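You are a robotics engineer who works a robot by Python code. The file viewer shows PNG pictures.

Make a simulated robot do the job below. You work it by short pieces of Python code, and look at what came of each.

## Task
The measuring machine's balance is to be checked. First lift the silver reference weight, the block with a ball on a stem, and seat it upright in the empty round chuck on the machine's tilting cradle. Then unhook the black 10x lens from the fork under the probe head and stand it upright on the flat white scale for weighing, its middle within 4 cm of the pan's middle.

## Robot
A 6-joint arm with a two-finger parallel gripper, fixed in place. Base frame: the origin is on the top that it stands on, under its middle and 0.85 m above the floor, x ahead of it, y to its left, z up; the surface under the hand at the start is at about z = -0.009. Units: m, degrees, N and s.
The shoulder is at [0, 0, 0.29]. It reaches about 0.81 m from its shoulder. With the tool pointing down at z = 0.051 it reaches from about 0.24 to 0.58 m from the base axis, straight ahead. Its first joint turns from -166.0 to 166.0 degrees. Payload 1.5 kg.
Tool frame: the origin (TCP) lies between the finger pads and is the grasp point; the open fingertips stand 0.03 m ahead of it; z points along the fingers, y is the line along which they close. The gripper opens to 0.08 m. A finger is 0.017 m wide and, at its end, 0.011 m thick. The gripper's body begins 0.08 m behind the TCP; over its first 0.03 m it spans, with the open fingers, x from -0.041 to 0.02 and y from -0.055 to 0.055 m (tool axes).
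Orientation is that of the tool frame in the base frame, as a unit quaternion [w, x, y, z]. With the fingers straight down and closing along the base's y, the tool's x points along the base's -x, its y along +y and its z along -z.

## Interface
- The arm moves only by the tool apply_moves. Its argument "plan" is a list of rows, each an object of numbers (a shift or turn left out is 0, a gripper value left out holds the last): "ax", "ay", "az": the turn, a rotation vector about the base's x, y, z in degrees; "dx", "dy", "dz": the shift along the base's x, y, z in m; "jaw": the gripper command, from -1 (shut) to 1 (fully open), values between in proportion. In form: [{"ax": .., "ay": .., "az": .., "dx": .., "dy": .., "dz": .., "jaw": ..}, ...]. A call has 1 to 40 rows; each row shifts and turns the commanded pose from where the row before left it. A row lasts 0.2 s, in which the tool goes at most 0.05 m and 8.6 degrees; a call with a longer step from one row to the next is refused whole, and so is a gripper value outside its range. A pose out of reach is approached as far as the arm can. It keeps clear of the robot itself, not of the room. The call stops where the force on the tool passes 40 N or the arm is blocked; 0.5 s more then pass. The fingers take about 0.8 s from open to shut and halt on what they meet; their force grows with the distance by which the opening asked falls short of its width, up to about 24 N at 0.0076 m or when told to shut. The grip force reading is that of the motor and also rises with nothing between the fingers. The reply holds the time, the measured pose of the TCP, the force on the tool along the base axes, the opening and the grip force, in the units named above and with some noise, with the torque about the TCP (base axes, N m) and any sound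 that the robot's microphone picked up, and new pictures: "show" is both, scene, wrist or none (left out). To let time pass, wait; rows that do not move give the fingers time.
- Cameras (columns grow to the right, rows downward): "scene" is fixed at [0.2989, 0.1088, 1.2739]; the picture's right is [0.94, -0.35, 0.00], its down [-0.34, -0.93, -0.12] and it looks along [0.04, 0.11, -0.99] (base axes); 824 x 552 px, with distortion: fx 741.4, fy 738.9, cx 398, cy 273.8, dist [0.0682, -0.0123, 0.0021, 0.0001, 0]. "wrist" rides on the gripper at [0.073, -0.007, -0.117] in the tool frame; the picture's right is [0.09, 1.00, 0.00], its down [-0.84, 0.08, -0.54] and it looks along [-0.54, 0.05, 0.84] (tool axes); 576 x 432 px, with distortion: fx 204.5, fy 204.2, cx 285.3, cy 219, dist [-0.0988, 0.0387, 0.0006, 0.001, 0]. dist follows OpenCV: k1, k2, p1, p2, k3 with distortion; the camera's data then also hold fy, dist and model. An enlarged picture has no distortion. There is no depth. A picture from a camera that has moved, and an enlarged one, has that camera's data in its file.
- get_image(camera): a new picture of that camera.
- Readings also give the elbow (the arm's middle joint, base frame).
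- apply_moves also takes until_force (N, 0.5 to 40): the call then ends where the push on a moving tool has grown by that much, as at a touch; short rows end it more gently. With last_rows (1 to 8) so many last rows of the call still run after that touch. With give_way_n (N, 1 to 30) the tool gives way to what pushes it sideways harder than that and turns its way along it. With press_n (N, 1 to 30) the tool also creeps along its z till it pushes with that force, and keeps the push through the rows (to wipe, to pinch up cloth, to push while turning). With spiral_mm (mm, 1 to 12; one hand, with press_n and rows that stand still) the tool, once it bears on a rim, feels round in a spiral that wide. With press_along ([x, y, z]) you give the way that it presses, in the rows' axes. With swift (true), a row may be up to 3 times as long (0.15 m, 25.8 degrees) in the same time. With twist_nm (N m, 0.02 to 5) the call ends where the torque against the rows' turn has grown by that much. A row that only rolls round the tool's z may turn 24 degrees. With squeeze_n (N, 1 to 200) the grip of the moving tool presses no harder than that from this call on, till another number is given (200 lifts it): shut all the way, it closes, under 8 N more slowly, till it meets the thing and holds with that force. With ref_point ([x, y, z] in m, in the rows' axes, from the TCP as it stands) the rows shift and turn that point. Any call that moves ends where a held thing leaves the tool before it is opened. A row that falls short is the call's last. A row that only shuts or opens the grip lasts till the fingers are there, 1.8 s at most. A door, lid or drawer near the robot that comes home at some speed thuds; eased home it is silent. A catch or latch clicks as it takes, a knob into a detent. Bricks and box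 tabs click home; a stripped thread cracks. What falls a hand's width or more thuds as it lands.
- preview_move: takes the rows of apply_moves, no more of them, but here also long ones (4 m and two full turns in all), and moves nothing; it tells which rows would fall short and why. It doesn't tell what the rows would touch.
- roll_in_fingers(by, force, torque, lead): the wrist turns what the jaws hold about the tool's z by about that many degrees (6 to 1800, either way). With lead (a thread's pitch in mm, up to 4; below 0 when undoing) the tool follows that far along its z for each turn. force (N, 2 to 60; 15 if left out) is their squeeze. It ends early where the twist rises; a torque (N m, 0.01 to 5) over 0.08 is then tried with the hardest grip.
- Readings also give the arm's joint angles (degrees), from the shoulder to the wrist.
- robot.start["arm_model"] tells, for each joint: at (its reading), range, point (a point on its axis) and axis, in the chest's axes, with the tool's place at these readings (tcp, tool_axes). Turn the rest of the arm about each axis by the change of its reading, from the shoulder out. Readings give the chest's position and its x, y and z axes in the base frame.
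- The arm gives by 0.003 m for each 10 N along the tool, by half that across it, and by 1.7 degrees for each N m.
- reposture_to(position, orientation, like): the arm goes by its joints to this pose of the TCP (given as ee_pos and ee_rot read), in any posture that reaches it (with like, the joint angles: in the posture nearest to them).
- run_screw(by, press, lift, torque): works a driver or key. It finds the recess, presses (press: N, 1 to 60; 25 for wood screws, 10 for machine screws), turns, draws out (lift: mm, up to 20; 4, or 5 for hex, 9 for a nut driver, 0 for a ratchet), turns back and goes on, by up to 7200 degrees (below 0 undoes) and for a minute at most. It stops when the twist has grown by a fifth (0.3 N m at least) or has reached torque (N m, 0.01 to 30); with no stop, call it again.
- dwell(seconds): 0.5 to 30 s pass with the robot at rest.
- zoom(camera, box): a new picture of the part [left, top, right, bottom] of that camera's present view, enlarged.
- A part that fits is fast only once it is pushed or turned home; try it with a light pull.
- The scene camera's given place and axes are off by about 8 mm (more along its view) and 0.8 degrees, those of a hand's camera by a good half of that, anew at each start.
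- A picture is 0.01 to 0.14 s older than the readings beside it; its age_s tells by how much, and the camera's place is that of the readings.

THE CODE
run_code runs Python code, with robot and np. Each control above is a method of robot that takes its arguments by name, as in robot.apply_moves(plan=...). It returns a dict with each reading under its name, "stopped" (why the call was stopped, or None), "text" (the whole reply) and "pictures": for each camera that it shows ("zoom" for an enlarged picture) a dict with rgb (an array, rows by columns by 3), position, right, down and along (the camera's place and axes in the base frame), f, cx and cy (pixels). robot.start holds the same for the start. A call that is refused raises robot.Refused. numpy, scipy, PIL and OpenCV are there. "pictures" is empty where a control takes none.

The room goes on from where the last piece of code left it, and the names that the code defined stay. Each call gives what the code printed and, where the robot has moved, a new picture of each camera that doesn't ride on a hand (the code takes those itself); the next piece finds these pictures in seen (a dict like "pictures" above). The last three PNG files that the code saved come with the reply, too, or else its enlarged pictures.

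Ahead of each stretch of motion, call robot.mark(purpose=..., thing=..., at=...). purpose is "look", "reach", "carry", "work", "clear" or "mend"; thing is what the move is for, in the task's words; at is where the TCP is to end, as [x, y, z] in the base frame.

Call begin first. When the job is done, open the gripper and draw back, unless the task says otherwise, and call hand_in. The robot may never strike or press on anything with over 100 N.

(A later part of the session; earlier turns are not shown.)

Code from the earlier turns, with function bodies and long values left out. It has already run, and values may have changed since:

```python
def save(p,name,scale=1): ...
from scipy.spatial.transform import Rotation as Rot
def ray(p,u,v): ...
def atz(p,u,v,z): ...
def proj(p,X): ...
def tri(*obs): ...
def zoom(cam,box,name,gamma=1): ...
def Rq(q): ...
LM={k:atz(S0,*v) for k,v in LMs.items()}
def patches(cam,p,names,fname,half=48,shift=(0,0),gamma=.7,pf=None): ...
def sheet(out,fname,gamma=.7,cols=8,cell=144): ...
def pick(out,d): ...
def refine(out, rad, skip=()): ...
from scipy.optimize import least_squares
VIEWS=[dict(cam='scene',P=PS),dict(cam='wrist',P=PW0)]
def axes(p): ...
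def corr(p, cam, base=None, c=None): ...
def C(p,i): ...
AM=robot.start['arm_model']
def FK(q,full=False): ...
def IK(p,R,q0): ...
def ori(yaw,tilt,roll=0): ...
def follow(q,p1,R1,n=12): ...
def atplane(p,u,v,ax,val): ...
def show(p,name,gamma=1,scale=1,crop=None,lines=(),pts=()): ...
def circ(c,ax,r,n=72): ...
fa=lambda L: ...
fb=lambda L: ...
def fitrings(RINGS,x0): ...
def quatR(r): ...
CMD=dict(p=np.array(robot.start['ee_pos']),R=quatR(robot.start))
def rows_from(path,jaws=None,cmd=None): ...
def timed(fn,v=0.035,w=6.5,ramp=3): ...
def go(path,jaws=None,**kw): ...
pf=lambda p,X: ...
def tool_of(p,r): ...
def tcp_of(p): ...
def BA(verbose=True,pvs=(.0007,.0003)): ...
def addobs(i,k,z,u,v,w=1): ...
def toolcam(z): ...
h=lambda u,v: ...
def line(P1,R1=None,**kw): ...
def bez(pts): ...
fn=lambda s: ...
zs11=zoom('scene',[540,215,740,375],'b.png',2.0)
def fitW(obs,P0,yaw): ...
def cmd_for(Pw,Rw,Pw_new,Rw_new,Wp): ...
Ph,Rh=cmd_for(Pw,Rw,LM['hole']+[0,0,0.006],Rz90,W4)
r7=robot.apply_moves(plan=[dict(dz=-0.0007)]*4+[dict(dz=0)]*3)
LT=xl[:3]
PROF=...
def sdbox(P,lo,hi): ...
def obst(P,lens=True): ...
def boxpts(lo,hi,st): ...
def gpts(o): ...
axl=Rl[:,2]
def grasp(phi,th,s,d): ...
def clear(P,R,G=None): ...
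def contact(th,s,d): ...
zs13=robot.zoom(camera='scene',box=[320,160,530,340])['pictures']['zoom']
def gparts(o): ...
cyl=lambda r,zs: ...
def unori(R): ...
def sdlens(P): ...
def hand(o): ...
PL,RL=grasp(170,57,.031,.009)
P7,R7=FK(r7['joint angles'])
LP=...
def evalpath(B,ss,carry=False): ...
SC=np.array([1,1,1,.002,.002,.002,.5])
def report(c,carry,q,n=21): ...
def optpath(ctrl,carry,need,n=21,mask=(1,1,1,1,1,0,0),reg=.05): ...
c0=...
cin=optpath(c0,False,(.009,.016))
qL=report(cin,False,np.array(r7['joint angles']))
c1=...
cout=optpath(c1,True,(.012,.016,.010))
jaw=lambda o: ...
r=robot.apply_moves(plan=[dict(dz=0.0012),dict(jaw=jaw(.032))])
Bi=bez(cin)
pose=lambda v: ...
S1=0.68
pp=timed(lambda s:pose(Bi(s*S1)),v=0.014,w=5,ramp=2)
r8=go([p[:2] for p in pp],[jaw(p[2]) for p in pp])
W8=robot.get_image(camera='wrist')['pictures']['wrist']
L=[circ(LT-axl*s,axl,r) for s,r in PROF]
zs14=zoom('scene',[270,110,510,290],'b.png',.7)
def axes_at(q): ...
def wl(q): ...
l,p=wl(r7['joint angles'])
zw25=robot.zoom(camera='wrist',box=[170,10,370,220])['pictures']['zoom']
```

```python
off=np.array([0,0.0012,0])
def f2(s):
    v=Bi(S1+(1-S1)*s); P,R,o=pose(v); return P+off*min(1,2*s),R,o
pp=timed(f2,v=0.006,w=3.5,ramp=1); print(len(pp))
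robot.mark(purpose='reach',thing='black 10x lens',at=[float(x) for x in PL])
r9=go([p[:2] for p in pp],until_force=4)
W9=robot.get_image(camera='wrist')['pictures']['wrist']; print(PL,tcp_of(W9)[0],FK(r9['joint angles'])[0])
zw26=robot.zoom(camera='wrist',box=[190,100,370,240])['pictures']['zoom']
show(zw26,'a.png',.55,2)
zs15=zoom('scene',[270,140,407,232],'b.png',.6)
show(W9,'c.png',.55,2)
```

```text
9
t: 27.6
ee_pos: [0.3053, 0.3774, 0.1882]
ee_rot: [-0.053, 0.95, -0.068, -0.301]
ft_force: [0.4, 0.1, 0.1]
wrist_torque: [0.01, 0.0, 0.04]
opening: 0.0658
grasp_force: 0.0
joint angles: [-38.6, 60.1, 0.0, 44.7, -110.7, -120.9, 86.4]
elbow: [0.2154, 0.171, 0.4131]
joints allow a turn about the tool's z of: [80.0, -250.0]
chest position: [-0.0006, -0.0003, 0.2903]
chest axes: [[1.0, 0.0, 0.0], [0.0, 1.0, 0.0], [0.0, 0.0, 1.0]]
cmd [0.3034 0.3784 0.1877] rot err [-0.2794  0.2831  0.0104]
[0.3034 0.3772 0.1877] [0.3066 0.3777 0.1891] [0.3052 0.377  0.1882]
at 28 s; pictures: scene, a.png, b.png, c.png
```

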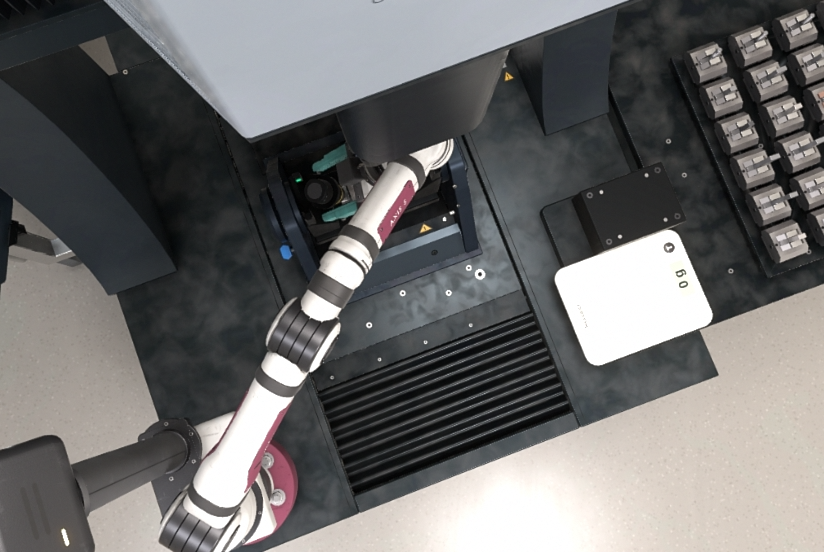

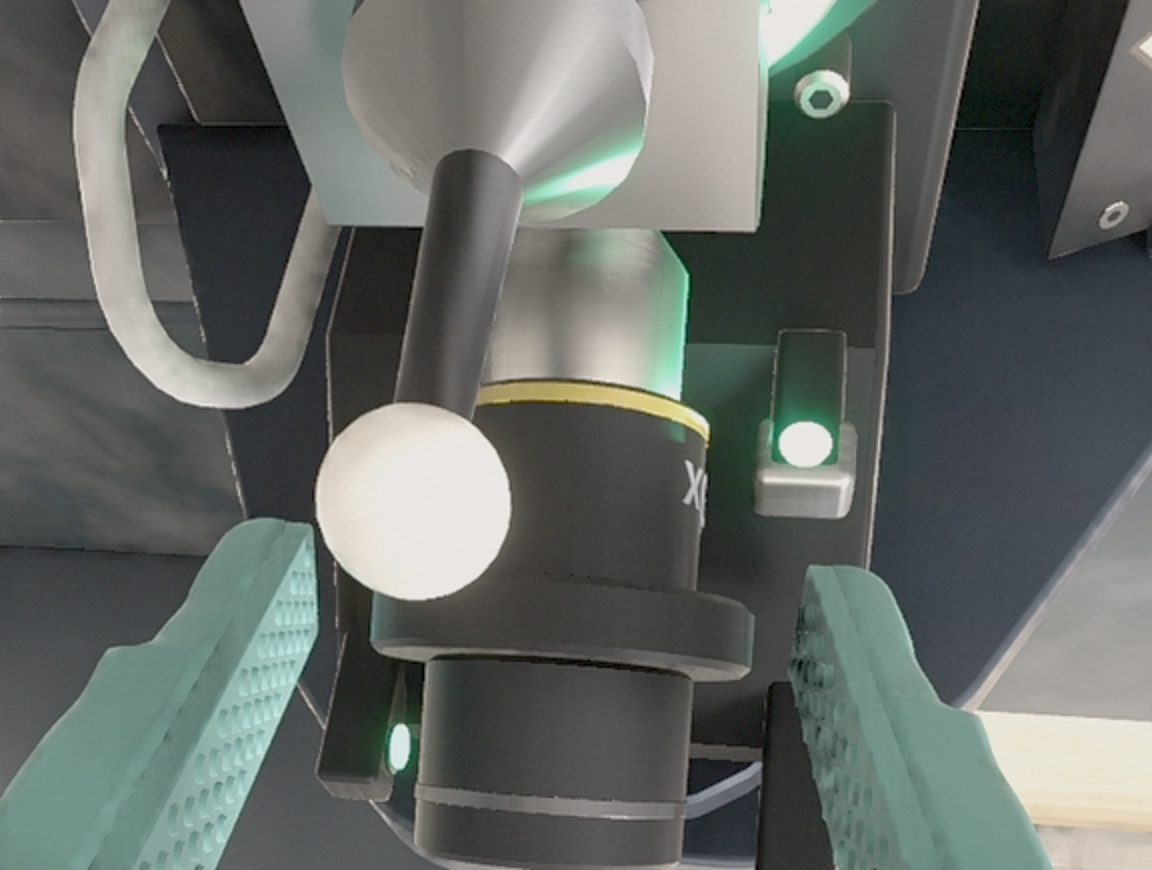

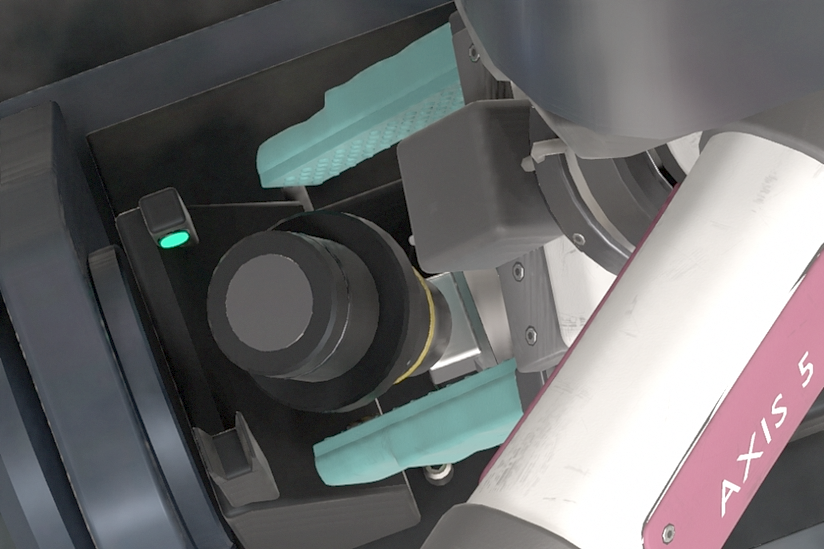

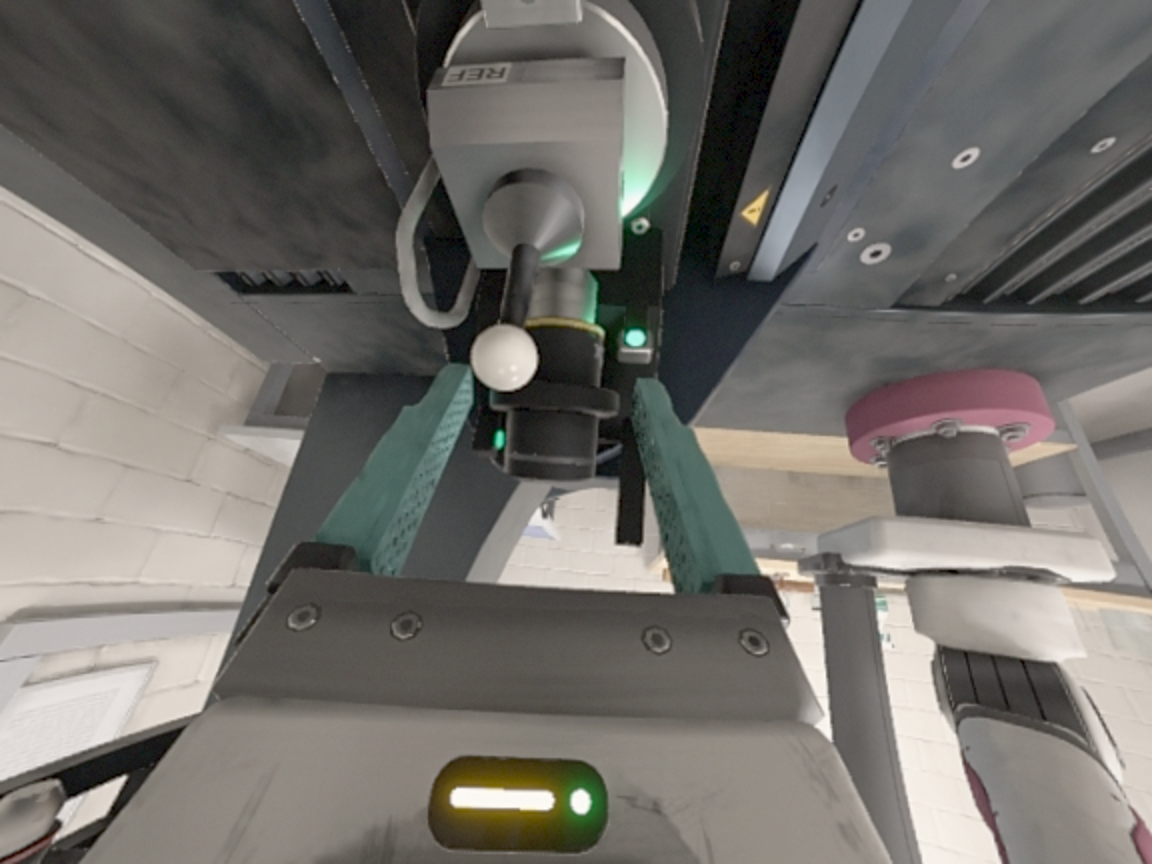

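```python
def disc_center(z,l,r,R):
    t=toolcam(z); o,d1=ray(t,*h(*l)); _,d2=ray(t,*h(*r)); m=(d1+d2)/np.linalg.norm(d1+d2); return o+m*R/np.sin(np.arccos(d1@d2)/2)
print(disc_center(zw26,(372,620),(753,642),.0254), RL.T@(LT-axl*.031-FK(r9['joint angles'])[0]))
p0=CMD['p'].copy(); d=np.array([-.0028,-.0002,-.0008])
robot.mark(purpose='reach',thing='black 10x lens',at=[float(x) for x in p0+d])
r10=go([(p0+d*f,CMD['R']) for f in (.5,1,1,1,1)],[jaw(.062),jaw(.058),jaw(.054),jaw(.049),-1],squeeze_n=22)
W10=robot.get_image(camera='wrist')['pictures']['wrist']; print(FK(r10['joint angles'])[0])
zw27=robot.zoom(camera='wrist',box=[190,100,370,240])['pictures']['zoom']; show(zw27,'a.png',.55,2)
zs16=zoom('scene',[270,140,407,232],'b.png',.6)
```

```text
[-0.0014  0.0009  0.0234] [-0.0012  0.0001  0.0225]
t: 29.7
ee_pos: [0.3023, 0.3781, 0.1874]
ee_rot: [-0.056, 0.95, -0.067, -0.3]
ft_force: [0.6, 0.3, 0.1]
mean force: [-0.22, 0.11, 0.12]
wrist_torque: [-0.02, 0.02, -0.02]
opening: 0.0497
grasp_force: 23.1
joint angles: [-38.8, 59.0, 0.0, 47.1, -111.9, -118.5, 84.5]
elbow: [0.2115, 0.1714, 0.4193]
joints allow a turn about the tool's z of: [80.0, -250.0]
chest position: [-0.0006, -0.0003, 0.2903]
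chest axes: [[1.0, 0.0, 0.0], [0.0, 1.0, 0.0], [0.0, 0.0, 1.0]]
cmd [0.3006 0.3782 0.1869] rot err [0.0738 0.1448 0.0103]
[0.3019 0.3776 0.187 ]
at 30 s; pictures: scene, a.png, b.png
```

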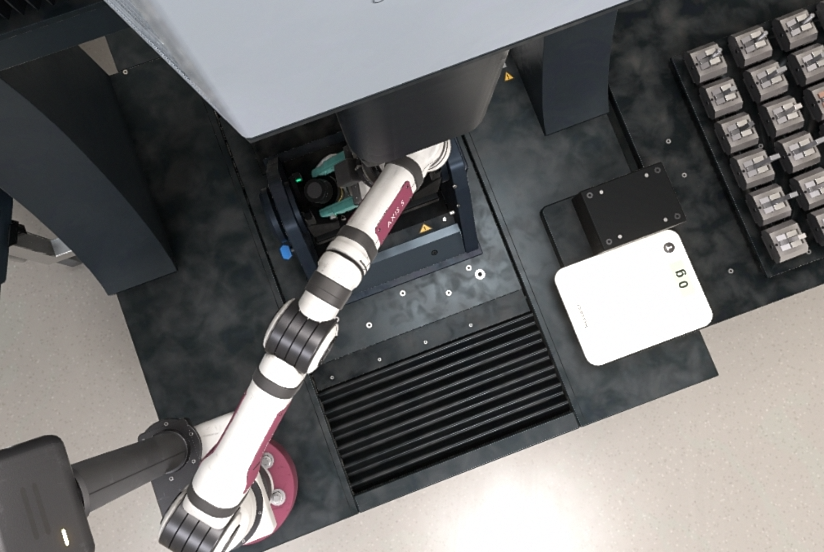

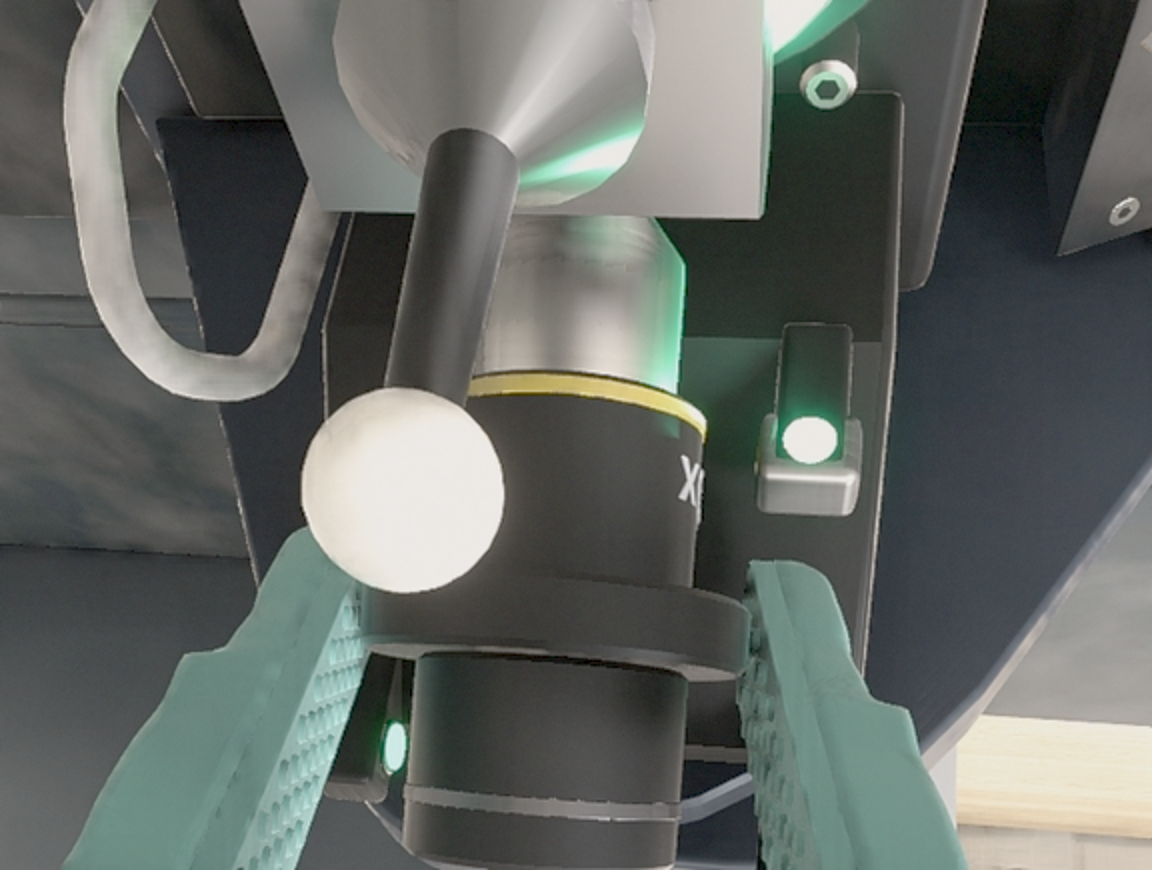

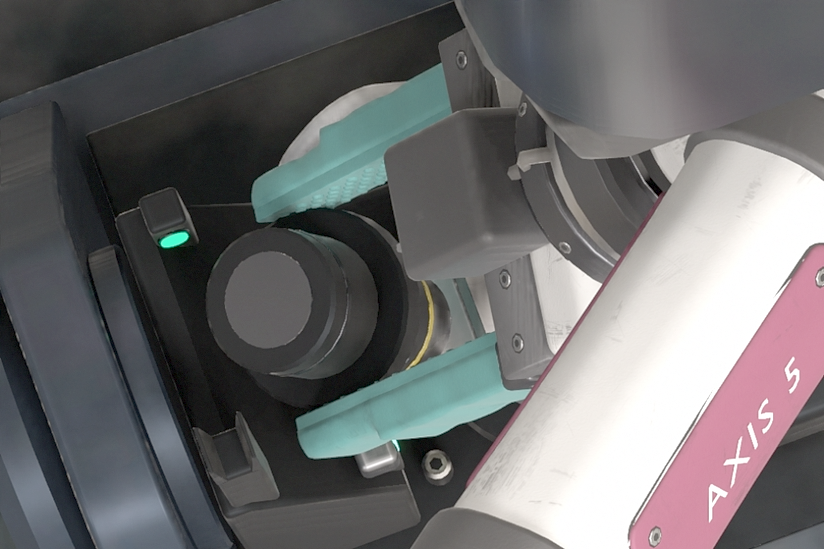

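```python
P10,R10=FK(r10['joint angles']); LPt=(LP+[0,.0004,0]-P10)@R10
co=cout.copy(); co[0,:3]=P10; co[1,:3]=[.322,.402,.247]; co[2,:3]=[.272,.374,.262]; co[1,3]=146
qO=report(co,True,np.array(r10['joint angles']),n=26)
c=C(zs11,0); E=[atz(c,*uv,.049) for uv in [(150,270),(205,412),(580,145),(632,268),(215,160),(420,82),(370,480),(560,406)]]; print(np.array(E))
PAN=np.array([np.mean([e[0] for e in E[:4]]),np.mean([e[1] for e in E[4:]])]); print(PAN)
```

```text
0.0 [0.302 0.378 0.187] [165.  35.  -6.] 0.051 [('led2', 6.3), ('U', 15.1), ('wall', -0.5)] [ -39.   59.    0.   47. -112. -118.   84.] 0.0
0.04 [0.304 0.381 0.196] [163.  39.  -6.] 0.051 [('U', 7.5), ('U', 11.7), ('wall', 4.7)] [ -38.   60.    0.   44. -106. -123.   90.] 0.0
0.08 [0.306 0.384 0.205] [160.  42.  -6.] 0.051 [('U', 7.6), ('U', 10.9), ('wall', 9.0)] [ -37.   61.    0.   42. -101. -126.   94.] 0.0
0.12 [0.307 0.385 0.212] [158.  45.  -6.] 0.051 [('U', 8.8), ('U', 10.3), ('led', 9.4)] [ -36.   62.    0.   41.  -97. -128.   97.] 0.0
0.16 [0.307 0.386 0.219] [156.  48.  -6.] 0.051 [('U', 10.1), ('U', 10.6), ('led', 13.2)] [ -35.   62.    0.   41.  -93. -129.   98.] 0.0
0.2 [0.306 0.386 0.226] [154.  50.  -6.] 0.051 [('U', 11.1), ('U', 11.8), ('led', 16.9)] [ -34.   61.    0.   42.  -91. -129.   99.] 0.0
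0.24 [0.306 0.386 0.232] [153.  52.  -7.] 0.051 [('U', 10.9), ('U', 12.2), ('led', 15.5)] [ -33.   61.    0.   44.  -89. -129.  100.] 0.0
0.28 [0.305 0.384 0.238] [151.  54.  -7.] 0.051 [('U', 10.8), ('U', 13.8), ('led', 17.1)] [ -33.   60.    0.   46.  -87. -129.  100.] 0.0
0.32 [0.304 0.383 0.243] [150.  56.  -7.] 0.051 [('U', 10.2), ('U', 15.7), ('led', 18.3)] [ -32.   59.    0.   48.  -86. -128.   99.] 0.0
0.36 [0.304 0.38  0.248] [149.  57.  -7.] 0.051 [('U', 8.7), ('U', 17.9), ('led', 17.8)] [ -31.   57.    0.   50.  -85. -128.   99.] 0.0
0.4 [0.304 0.378 0.253] [148.  58.  -7.] 0.051 [('U', 9.4), ('U', 21.3), ('led', 19.5)] [ -31.   56.    0.   52.  -84. -127.   98.] 0.0
0.44 [0.304 0.375 0.258] [146.  59.  -7.] 0.051 [('U', 12.5), ('U', 25.0), ('led', 23.1)] [ -30.   55.    0.   55.  -84. -126.   97.] 0.0
0.48 [0.305 0.371 0.262] [145.  60.  -6.] 0.051 [('U', 16.6), ('U', 29.5), ('U', 23.6)] [ -29.   54.    0.   57.  -84. -125.   96.] 0.0
0.52 [0.306 0.367 0.266] [144.  61.  -6.] 0.051 [('U', 21.0), ('U', 35.3), ('U', 22.6)] [ -28.   52.    0.   59.  -84. -124.   96.] 0.0
0.56 [0.308 0.363 0.27 ] [142.  61.  -6.] 0.051 [('U', 25.2), ('U', 42.0), ('U', 23.0)] [ -28.   51.    0.   61.  -84. -123.   95.] 0.0
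0.6 [0.31  0.358 0.274] [140.  61.  -6.] 0.051 [('U', 29.4), ('head', 46.5), ('U', 25.0)] [ -27.   49.    0.   63.  -84. -121.   94.] 0.0
0.64 [0.314 0.353 0.277] [139.  61.  -6.] 0.051 [('U', 33.4), ('head', 47.0), ('U', 27.9)] [ -26.   48.    0.   65.  -85. -120.   94.] 0.0
0.68 [0.317 0.347 0.28 ] [137.  61.  -5.] 0.051 [('U', 37.8), ('head', 43.9), ('U', 29.9)] [ -25.   47.    0.   67.  -86. -118.   93.] 0.0
0.72 [0.321 0.342 0.283] [135.  61.  -5.] 0.051 [('U', 42.6), ('head', 40.9), ('U', 33.8)] [ -24.   45.    0.   69.  -86. -116.   93.] 0.0
0.76 [0.326 0.336 0.285] [132.  60.  -4.] 0.051 [('U', 47.8), ('head', 39.1), ('ball', 35.5)] [ -23.   44.    0.   71.  -87. -114.   92.] 0.0
0.8 [0.331 0.329 0.287] [130.  60.  -4.] 0.051 [('U', 53.4), ('head', 40.1), ('ball', 36.2)] [ -22.   42.    0.   73.  -88. -112.   92.] 0.0
0.84 [0.337 0.322 0.289] [127.  59.  -3.] 0.051 [('U', 59.3), ('head', 44.3), ('ball', 38.6)] [ -20.   41.    0.   75.  -89. -110.   92.] 0.0
0.88 [0.343 0.315 0.29 ] [124.  58.  -3.] 0.051 [('U', 65.5), ('head', 49.7), ('ball', 42.8)] [ -19.   39.    0.   77.  -90. -107.   92.] 0.0
0.92 [0.349 0.307 0.291] [121.  58.  -2.] 0.051 [('U', 71.9), ('head', 55.9), ('ball', 48.7)] [ -18.   38.    0.   79.  -91. -105.   92.] 0.0
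0.96 [0.354 0.299 0.291] [118.  57.  -1.] 0.051 [('ball', 77.9), ('head', 63.0), ('ball', 55.4)] [ -17.   36.    0.   81.  -92. -102.   91.] 0.0
1.0 [0.36 0.29 0.29] [115.  57.   0.] 0.051 [('U', 82.3), ('head', 71.1), ('ball', 62.9)] [-15.  35.   0.  84. -93. -99.  91.] 0.0
[[ 0.5992  0.1112  0.049 ]
 [ 0.5983  0.0386  0.049 ]
 [ 0.8176  0.094   0.049 ]
 [ 0.8176  0.0301  0.049 ]
 [ 0.6488  0.1496  0.049 ]
 [ 0.7567  0.1499  0.049 ]
 [ 0.6599 -0.0192  0.049 ]
 [ 0.7589 -0.0188  0.049 ]]
[0.7082 0.0654]
at 30 s; pictures: none, as the robot has not moved
```

```python
Bo=bez(co); d0=CMD['p']-co[0,:3]; S2=0.42
def f3(s):
    P,R,o=pose(Bo(s*S2)); return P+d0*(1-s)**3+np.array([0,.002,.001])*min(1,3*s),R
pp=timed(f3,v=0.005,w=3,ramp=1); print(len(pp))
robot.mark(purpose='carry',thing='black 10x lens',at=[0.688,0.058,0.117])
r11=go(pp,until_force=9)
print(FK(r11['joint angles'])[0])
W11=robot.get_image(camera='wrist')['pictures']['wrist']
zw28=robot.zoom(camera='wrist',box=[190,100,370,240])['pictures']['zoom']; show(zw28,'a.png',.55,2)
zs17=zoom('scene',[270,130,407,222],'b.png',.6)
```

```text
16
t: 33.4
ee_pos: [0.3058, 0.3756, 0.257]
ee_rot: [-0.164, 0.848, -0.199, -0.463]
ft_force: [0.0, -0.7, -2.9]
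wrist_torque: [0.02, -0.03, -0.03]
opening: 0.0497
grasp_force: 23.2
joint angles: [-30.1, 56.0, 0.0, 52.3, -83.4, -127.6, 98.9]
elbow: [0.2288, 0.1324, 0.4355]
joints allow a turn about the tool's z of: [70.0, -270.0]
chest position: [-0.0006, -0.0003, 0.2903]
chest axes: [[1.0, 0.0, 0.0], [0.0, 1.0, 0.0], [0.0, 0.0, 1.0]]
cmd [0.3038 0.3782 0.2565] rot err [-0.2437  0.0668  0.076 ]
[0.306  0.3755 0.2569]
at 33 s; pictures: scene, a.png, b.png
```

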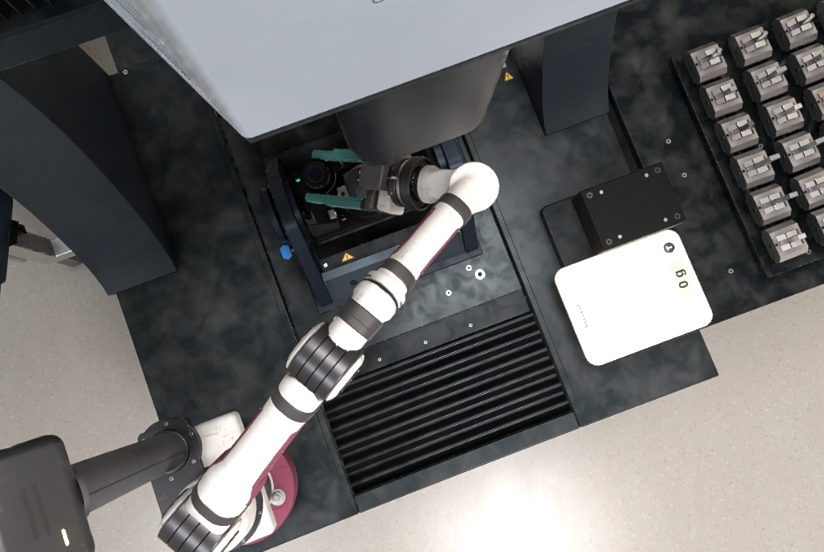

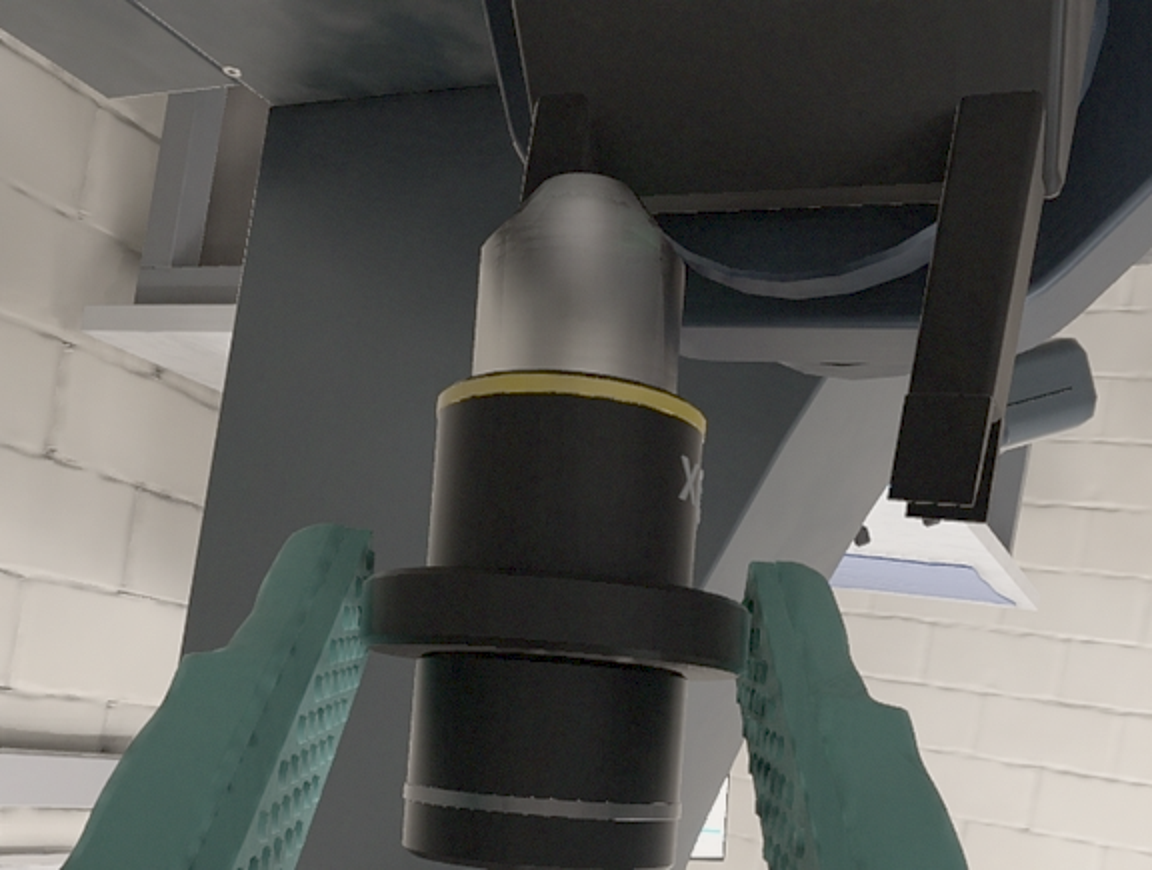

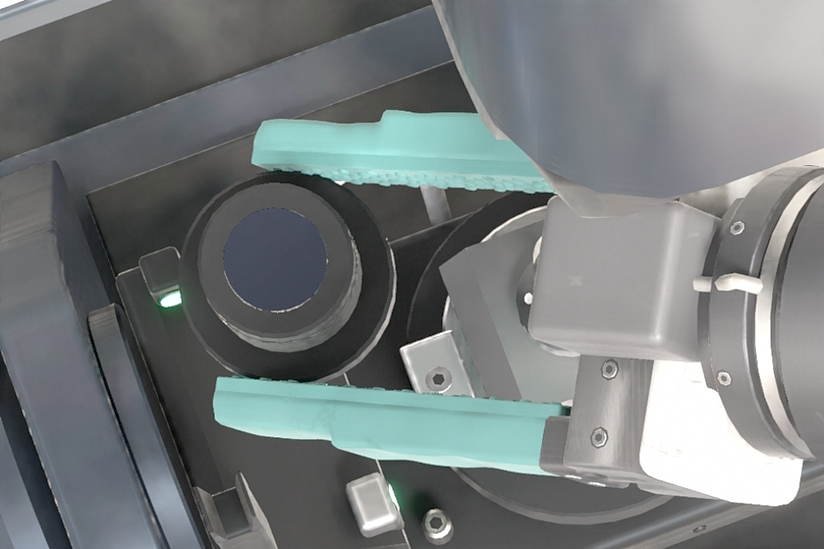

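```python
Nt=R10.T@(LT+[0,.0004,0]-axl*.0885-P10); At=R10.T@axl; print(Nt,At,np.degrees(np.arccos(-At[2])))
YF=25; RF=ori(YF,57); PF=np.array([.704,.0654,.049])-RF@Nt; print(PF)
e=co[-1]; tang=co[-1]-co[-2]
c2=np.array([e,e+tang*[1,1,1,1,0,0,0],[.52,.12,.27,52,57,0,.05],[PF[0],PF[1],.22,YF,57,0,.05],[*(PF+[0,0,.018]),YF,57,0,.05]]); B2=bez(c2)
def f4(s):
    if s<.4: P,R,o=pose(Bo(S2+(1-S2)*s/.4)); return P+np.array([0,.002,.001])*(1-s/.4),R
    return pose(B2((s-.4)/.6))[:2]
pp=timed(f4,v=0.026,w=6,ramp=4); print(len(pp))
q=np.array(r11['joint angles'])
for P,Q in pp:
    q,e_=IK(P,Q,q); print(P.round(3),q.round(0),round(e_,4),clear(P,Q,np.vstack([hand(.05),LPt])))
t=robot.preview_move(plan=rows_from(pp))['text']; print(t)
if 'every row' in t:
    robot.mark(purpose='carry',thing='black 10x lens',at=[float(x) for x in PF])
    r12=go(pp); print(FK(r12['joint angles'])[0])
    W12=robot.get_image(camera='wrist')['pictures']['wrist']
    zw29=robot.zoom(camera='wrist',box=[190,100,370,250])['pictures']['zoom']; show(zw29,'a.png',.6,2)
    zs18=zoom('scene',[575,250,712,342],'b.png',.6)
    PW12=patches('wrist',W12,['H1','H2','H3','H4','W1','W2','W3','W4','T'],'c.png',pf=pf,half=72)
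```

```text
[ 0.0492 -0.0003  0.0508] [-0.8405  0.0005 -0.5417] 57.20212753815412
[0.6896 0.059  0.1179]
29
[0.304 0.376 0.26 ] [ -30.   55.    0.   55.  -83. -126.   98.] 0.0 (0.0151, 'U')
[0.306 0.37  0.266] [ -29.   53.    0.   58.  -83. -124.   96.] 0.0 (0.0208, 'U')
[0.31  0.36  0.274] [ -27.   50.    0.   62.  -84. -122.   95.] 0.0 (0.0254, 'U')
[0.318 0.348 0.281] [ -25.   46.    0.   67.  -86. -118.   93.] 0.0 (0.0305, 'U')
[0.328 0.334 0.287] [ -22.   43.    0.   72.  -88. -113.   92.] 0.0 (0.0353, 'ball')
[0.339 0.32  0.29 ] [ -20.   40.    0.   76.  -90. -109.   92.] 0.0 (0.0395, 'ball')
[0.349 0.307 0.291] [ -18.   38.    0.   79.  -92. -104.   92.] 0.0 (0.0489, 'ball')
[0.358 0.293 0.29 ] [ -16.   35.    0.   83.  -93. -100.   91.] 0.0 (0.06, 'ball')
[0.368 0.278 0.288] [-13.  33.   0.  87. -93. -95.  90.] 0.0 (0.0728, 'ball')
[0.381 0.262 0.286] [-10.  31.   0.  90. -94. -91.  88.] 0.0 (0.0763, 'U')
[0.396 0.246 0.284] [ -8.  30.   0.  93. -93. -87.  87.] 0.0 (0.0823, 'U')
[0.412 0.23  0.281] [ -6.  30.   0.  94. -93. -83.  86.] 0.0 (0.0866, 'U')
[0.429 0.215 0.278] [ -4.  29.   0.  95. -93. -79.  85.] 0.0 (0.0801, 'frame2')
[0.448 0.199 0.274] [ -2.  30.   0.  96. -92. -75.  84.] 0.0 (0.0698, 'frame2')
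[0.467 0.184 0.27 ] [ -0.  30.   0.  96. -91. -71.  83.] 0.0 (0.0658, 'frame2')
[0.488 0.169 0.266] [  1.  31.   0.  96. -91. -67.  83.] 0.0 (0.0685, 'frame2')
[0.508 0.155 0.26 ] [  2.  32.   0.  95. -90. -62.  82.] 0.0 (0.0739, 'frame2')
[0.529 0.142 0.254] [  3.  34.   0.  94. -89. -58.  82.] 0.0 (0.0822, 'frame2')
[0.55  0.129 0.248] [  3.  35.   0.  92. -88. -53.  82.] 0.0 (0.0949, 'frame2')
[0.571 0.116 0.24 ] [  3.  38.   0.  90. -87. -49.  81.] 0.0 (0.1111, 'frame2')
[0.592 0.105 0.232] [  3.  40.   0.  87. -87. -45.  81.] 0.0 (0.1129, 'floor')
[0.612 0.094 0.222] [  3.  43.   0.  84. -86. -41.  82.] 0.0 (0.1032, 'floor')
[0.633 0.084 0.211] [  3.  46.   0.  80. -86. -37.  82.] 0.0 (0.0919, 'floor')
[0.652 0.075 0.197] [  3.  50.   0.  76. -86. -33.  82.] 0.0 (0.0784, 'floor')
[0.67  0.067 0.181] [  3.  54.   0.  72. -85. -30.  83.] 0.0 (0.062, 'floor')
[0.682 0.062 0.165] [  2.  57.   0.  69. -85. -28.  82.] 0.0 (0.046, 'floor')
[0.687 0.06  0.151] [  2.  60.   0.  67. -83. -27.  80.] 0.0 (0.032, 'floor')
[0.689 0.059 0.141] [  2.  61.   0.  66. -81. -26.  79.] 0.0 (0.0221, 'floor')
[0.69  0.059 0.136] [  2.  62.   0.  66. -80. -26.  77.] 0.0 (0.017, 'floor')
every row is in reach
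t: 39.6
ee_pos: [0.6898, 0.0571, 0.1368]
ee_rot: [0.462, -0.192, 0.859, 0.104]
ft_force: [-0.2, 0.8, -2.7]
wrist_torque: [0.0, 0.02, -0.02]
opening: 0.0497
grasp_force: 23.7
joint angles: [2.5, 62.0, 0.0, 64.9, -82.6, -26.6, 80.1]
elbow: [0.2813, -0.0139, 0.4022]
joints allow a turn about the tool's z of: [90.0, -250.0]
chest position: [-0.0006, -0.0003, 0.2903]
chest axes: [[1.0, 0.0, -0.0001], [0.0, 1.0, 0.0], [0.0001, 0.0, 1.0]]
cmd [0.6896 0.059  0.1359] rot err [-0.1203  0.4273  0.2381]
[0.6903 0.0578 0.1367]
at 40 s; pictures: scene, a.png, b.png, c.png
```

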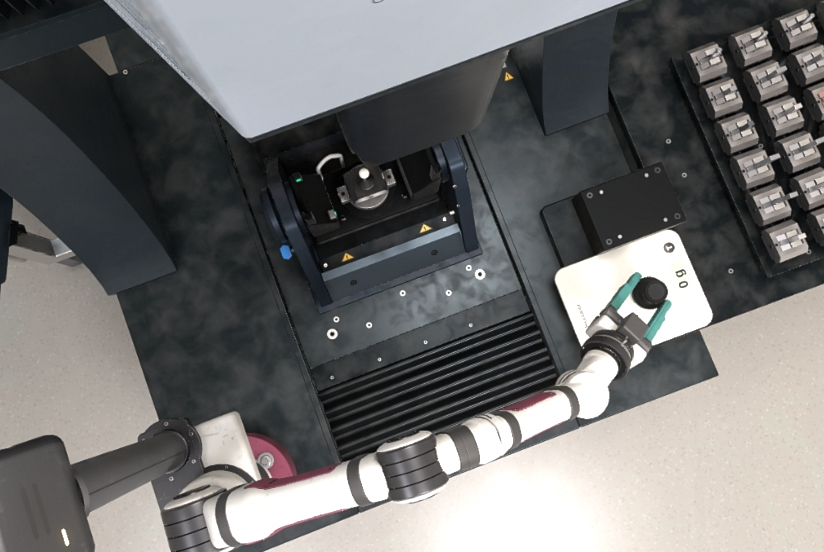

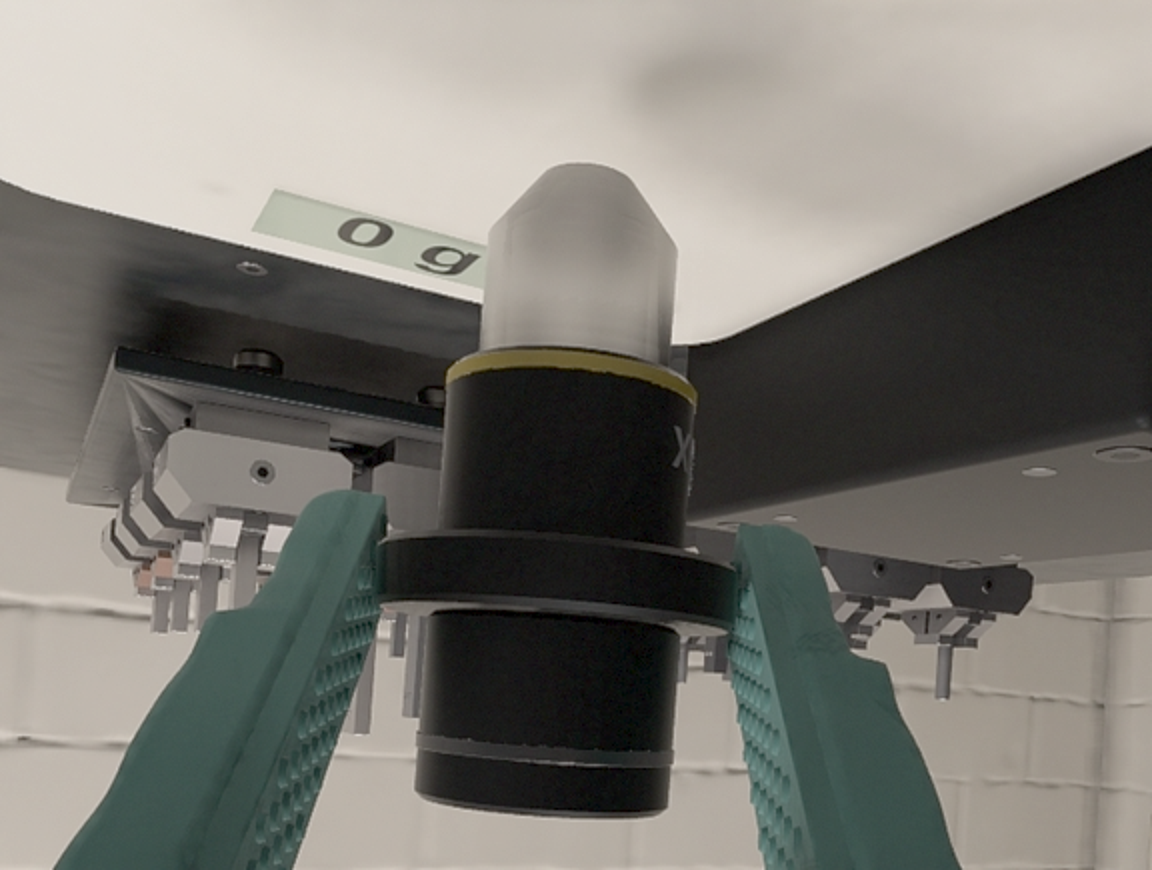

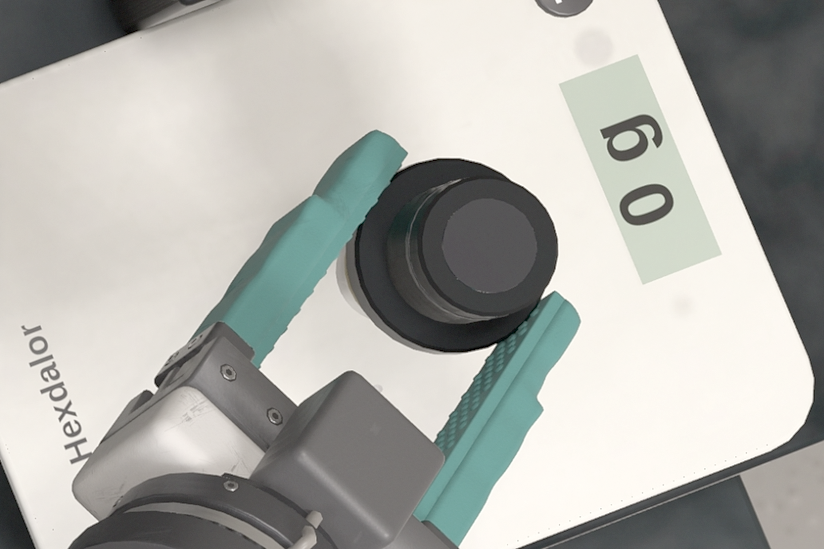

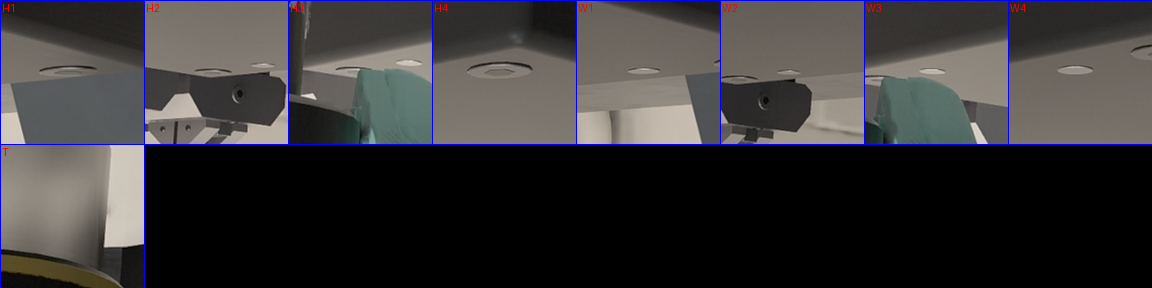

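```python
pick(PW12,dict(H1=(68,71),H2=(213,73),H4=(499,71),W1=(644,71),W2=(789,72),W3=(932,71),W4=(1075,70)))
VIEWS.append(dict(cam='wrist',P=PW12,p=W12)); addobs(7,'I1',zw29,*h(252,269),.5)
BA(['T'],pvs=(.002,.0008))
w_=C(zw29,7); s_=C(zs18,0)
def plane(p,a,b):
    o,d1=ray(p,*a); _,d2=ray(p,*b); n=np.cross(d1,d2); return n/np.linalg.norm(n)
n1=plane(w_,h(542.5,790),h(583,245)); print('sideways lean',np.degrees(np.arcsin(n1[2])))
fw=lambda L:[(w_,*h(*uv)) for uv in L]; fs=lambda L:[(s_,*uv) for uv in L]
OBS=[(0,.012,fs([(441,247),(537,243),(489,198),(490,292)])),
(.0072,.0185,fs([(410,252),(425,295)])+fw([(545,765),(460,755),(630,768)])),
(.0252,.0178,fs([(386,255),(400,210),(410,305)])),
(.059,.0177,fw([(570,349),(490,351),(660,368)]))]
def res(x):
    ax=np.array([x[3],x[4],1]);ax/=np.linalg.norm(ax); r=[]
    for s,R,L in OBS:
        Cc=circ(x[:3]-ax*s,ax,R,1440)
        for p,u,v in L:
            o,d=ray(p,u,v); V=Cc-o; dist=np.linalg.norm(V-np.outer(V@d,d),axis=1)
            if p is w_: dist=dist+(np.linalg.norm(V,axis=1)>np.linalg.norm(x[:3]-ax*s-o))
            r.append(dist.min())
    r+= [n1@(x[:3]-w_['position']),n1@(x[:3]-ax*.08-w_['position'])]
    return np.array(r)*1000
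s=least_squares(res,[.705,.064,.156,0,0],x_scale=[.001]*3+[.02]*2,diff_step=None); print(s.x[:3],np.degrees(s.x[3:]),s.fun.round(2))
P12,R12=FK(r12['joint angles']); print('by grasp',R12@At,P12+R12@Nt)
L=[circ(s.x[:3]-np.array([0,0,ss]),[0,0,1],r) for ss,r in PROF[:-1]+[(.0885,.0065)]]
show(w_,'a.png',.6,2,lines=L); show(s_,'b.png',.5,3,crop=(300,120,620,380),lines=[L[i] for i in (1,2,4,6,8)])
```

```text
T [0.7927 0.1202 0.0499] [0.0011 0.0008 0.001 ]
scene [-0.4165  0.3821  0.3639] [ 0.0026 -0.0032  0.0034]
wrist [-0.1299 -0.1222  0.1985] [ 0.0078  0.0017 -0.0052] sd [0.1001 0.0971 0.0793] [0.0003 0.0006 0.0006]
rms 0.47700466424957466 []
finger [0.008  0.0008 0.03  ] 1.1230022973129707
view noise [0.0012 0.0011 0.0011 0.0006 0.0007 0.0003]
sideways lean 0.18391293796930777
[0.7069 0.0647 0.1554] [1.6022 0.3869] [ 0.45  0.16  0.03  0.02  0.59  0.33  0.23  0.04  0.14  0.17  0.04  0.17
  0.31  0.15  0.07 -0.23 -0.04]
by grasp [0.0096 0.0009 0.9999] [0.7042 0.0644 0.0677]
at 40 s; pictures: a.png, b.png
```

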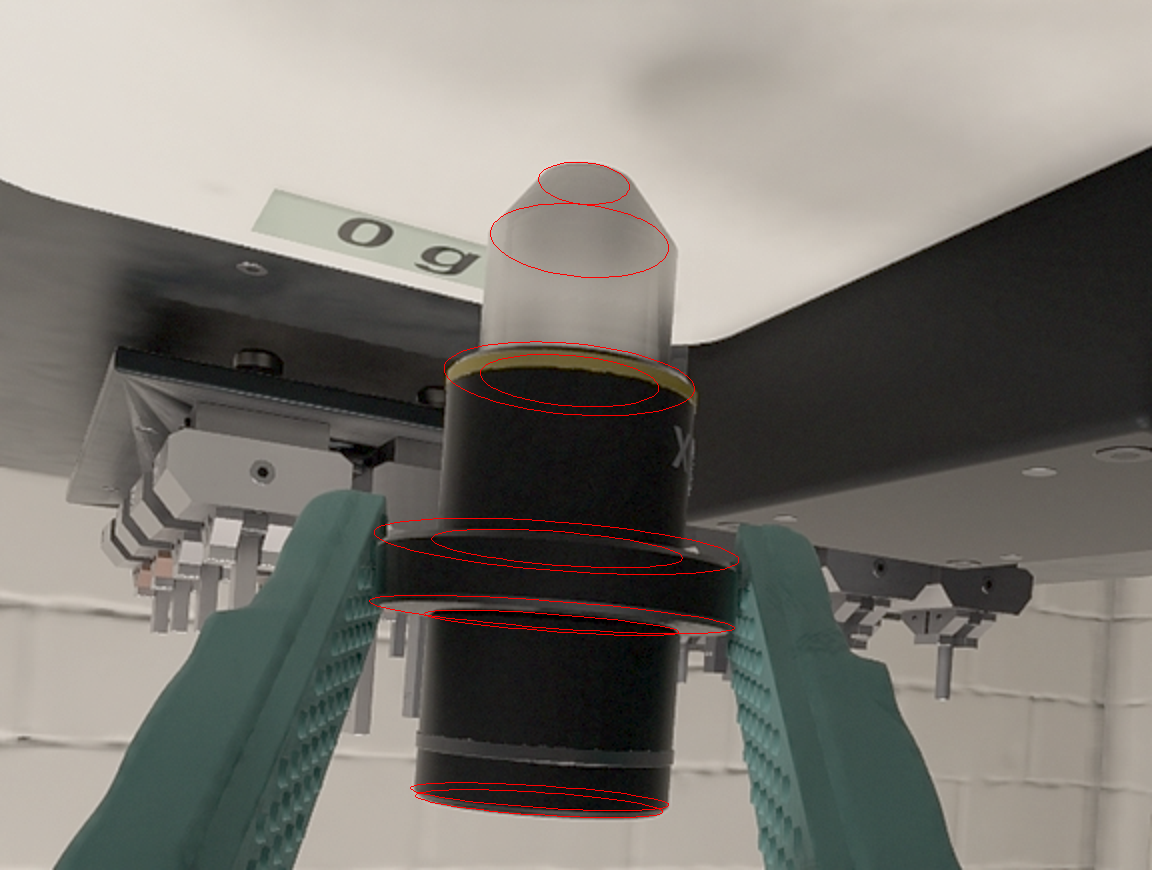

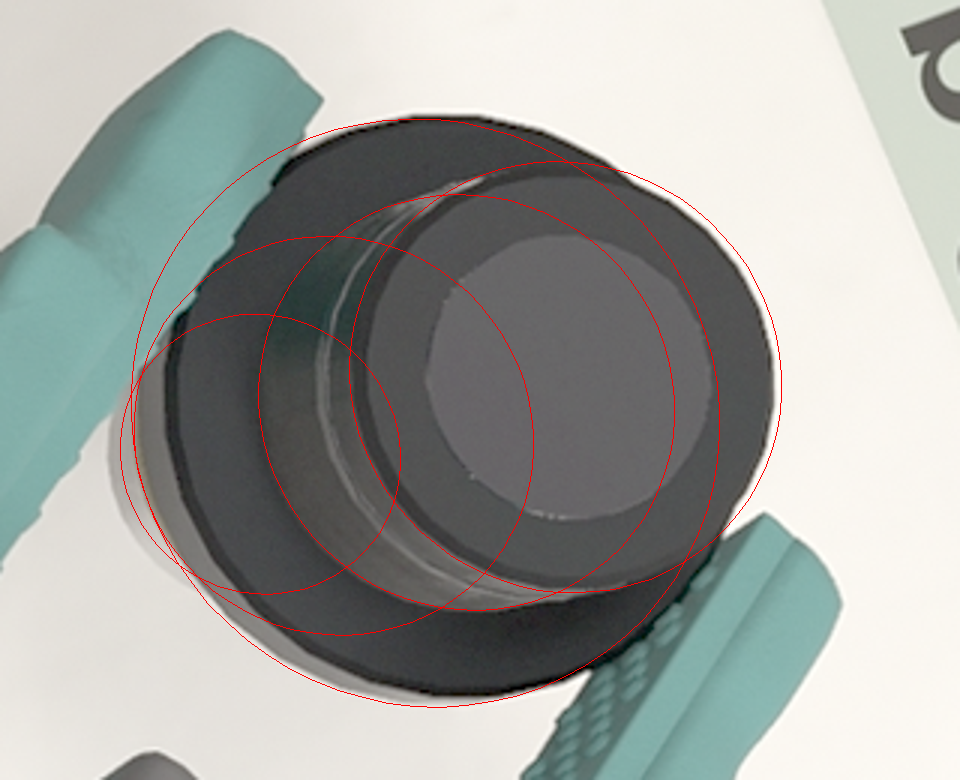

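```python
p0,Ra=CMD['p'].copy(),CMD['R'].copy()
zs=[.003,.007,.011,.014,.016,.017,.0178,.0186,.0194,.0202,.021,.0218,.0226]
path=[(p0-[0,0,z],Rot.from_rotvec(np.radians([.1,-.7,0])*min(1,z/.011)).as_matrix()@Ra) for z in zs]
robot.mark(purpose='carry',thing='black 10x lens',at=[float(x) for x in PF])
r13=go(path,until_force=2.5); P13,R13=FK(r13['joint angles']); print(P13,R13@At,P13+R13@Nt)
zw30=robot.zoom(camera='wrist',box=[190,100,370,250])['pictures']['zoom']; show(zw30,'a.png',.8,2)
zs19=zoom('scene',[575,250,712,342],'b.png',.8)
```

```text
t: 42.7
ee_pos: [0.6906, 0.0579, 0.1166]
ee_rot: [0.47, -0.188, 0.856, 0.101]
ft_force: [0.5, 0.1, -2.8]
wrist_torque: [-0.03, 0.01, -0.01]
opening: 0.0497
grasp_force: 23.5
joint angles: [2.4, 64.4, 0.0, 65.2, -73.8, -26.6, 70.9]
elbow: [0.2825, -0.0113, 0.3928]
joints allow a turn about the tool's z of: [100.0, -240.0]
chest position: [-0.0006, -0.0003, 0.2903]
chest axes: [[1.0, 0.0, -0.0001], [0.0, 1.0, 0.0], [0.0001, 0.0, 1.0]]
stopped in row 13: the force on the tool changed by as much as was asked; the commanded pose now lies on the row's line, as far along as the tool got
cmd [0.6896 0.059  0.1133] rot err [-0.0897  0.1624 -0.3453]
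[0.6902 0.0578 0.1163] [-0.0057  0.0004  0.9999] [0.7052 0.0644 0.0476]
at 43 s; pictures: scene, a.png, b.png
```

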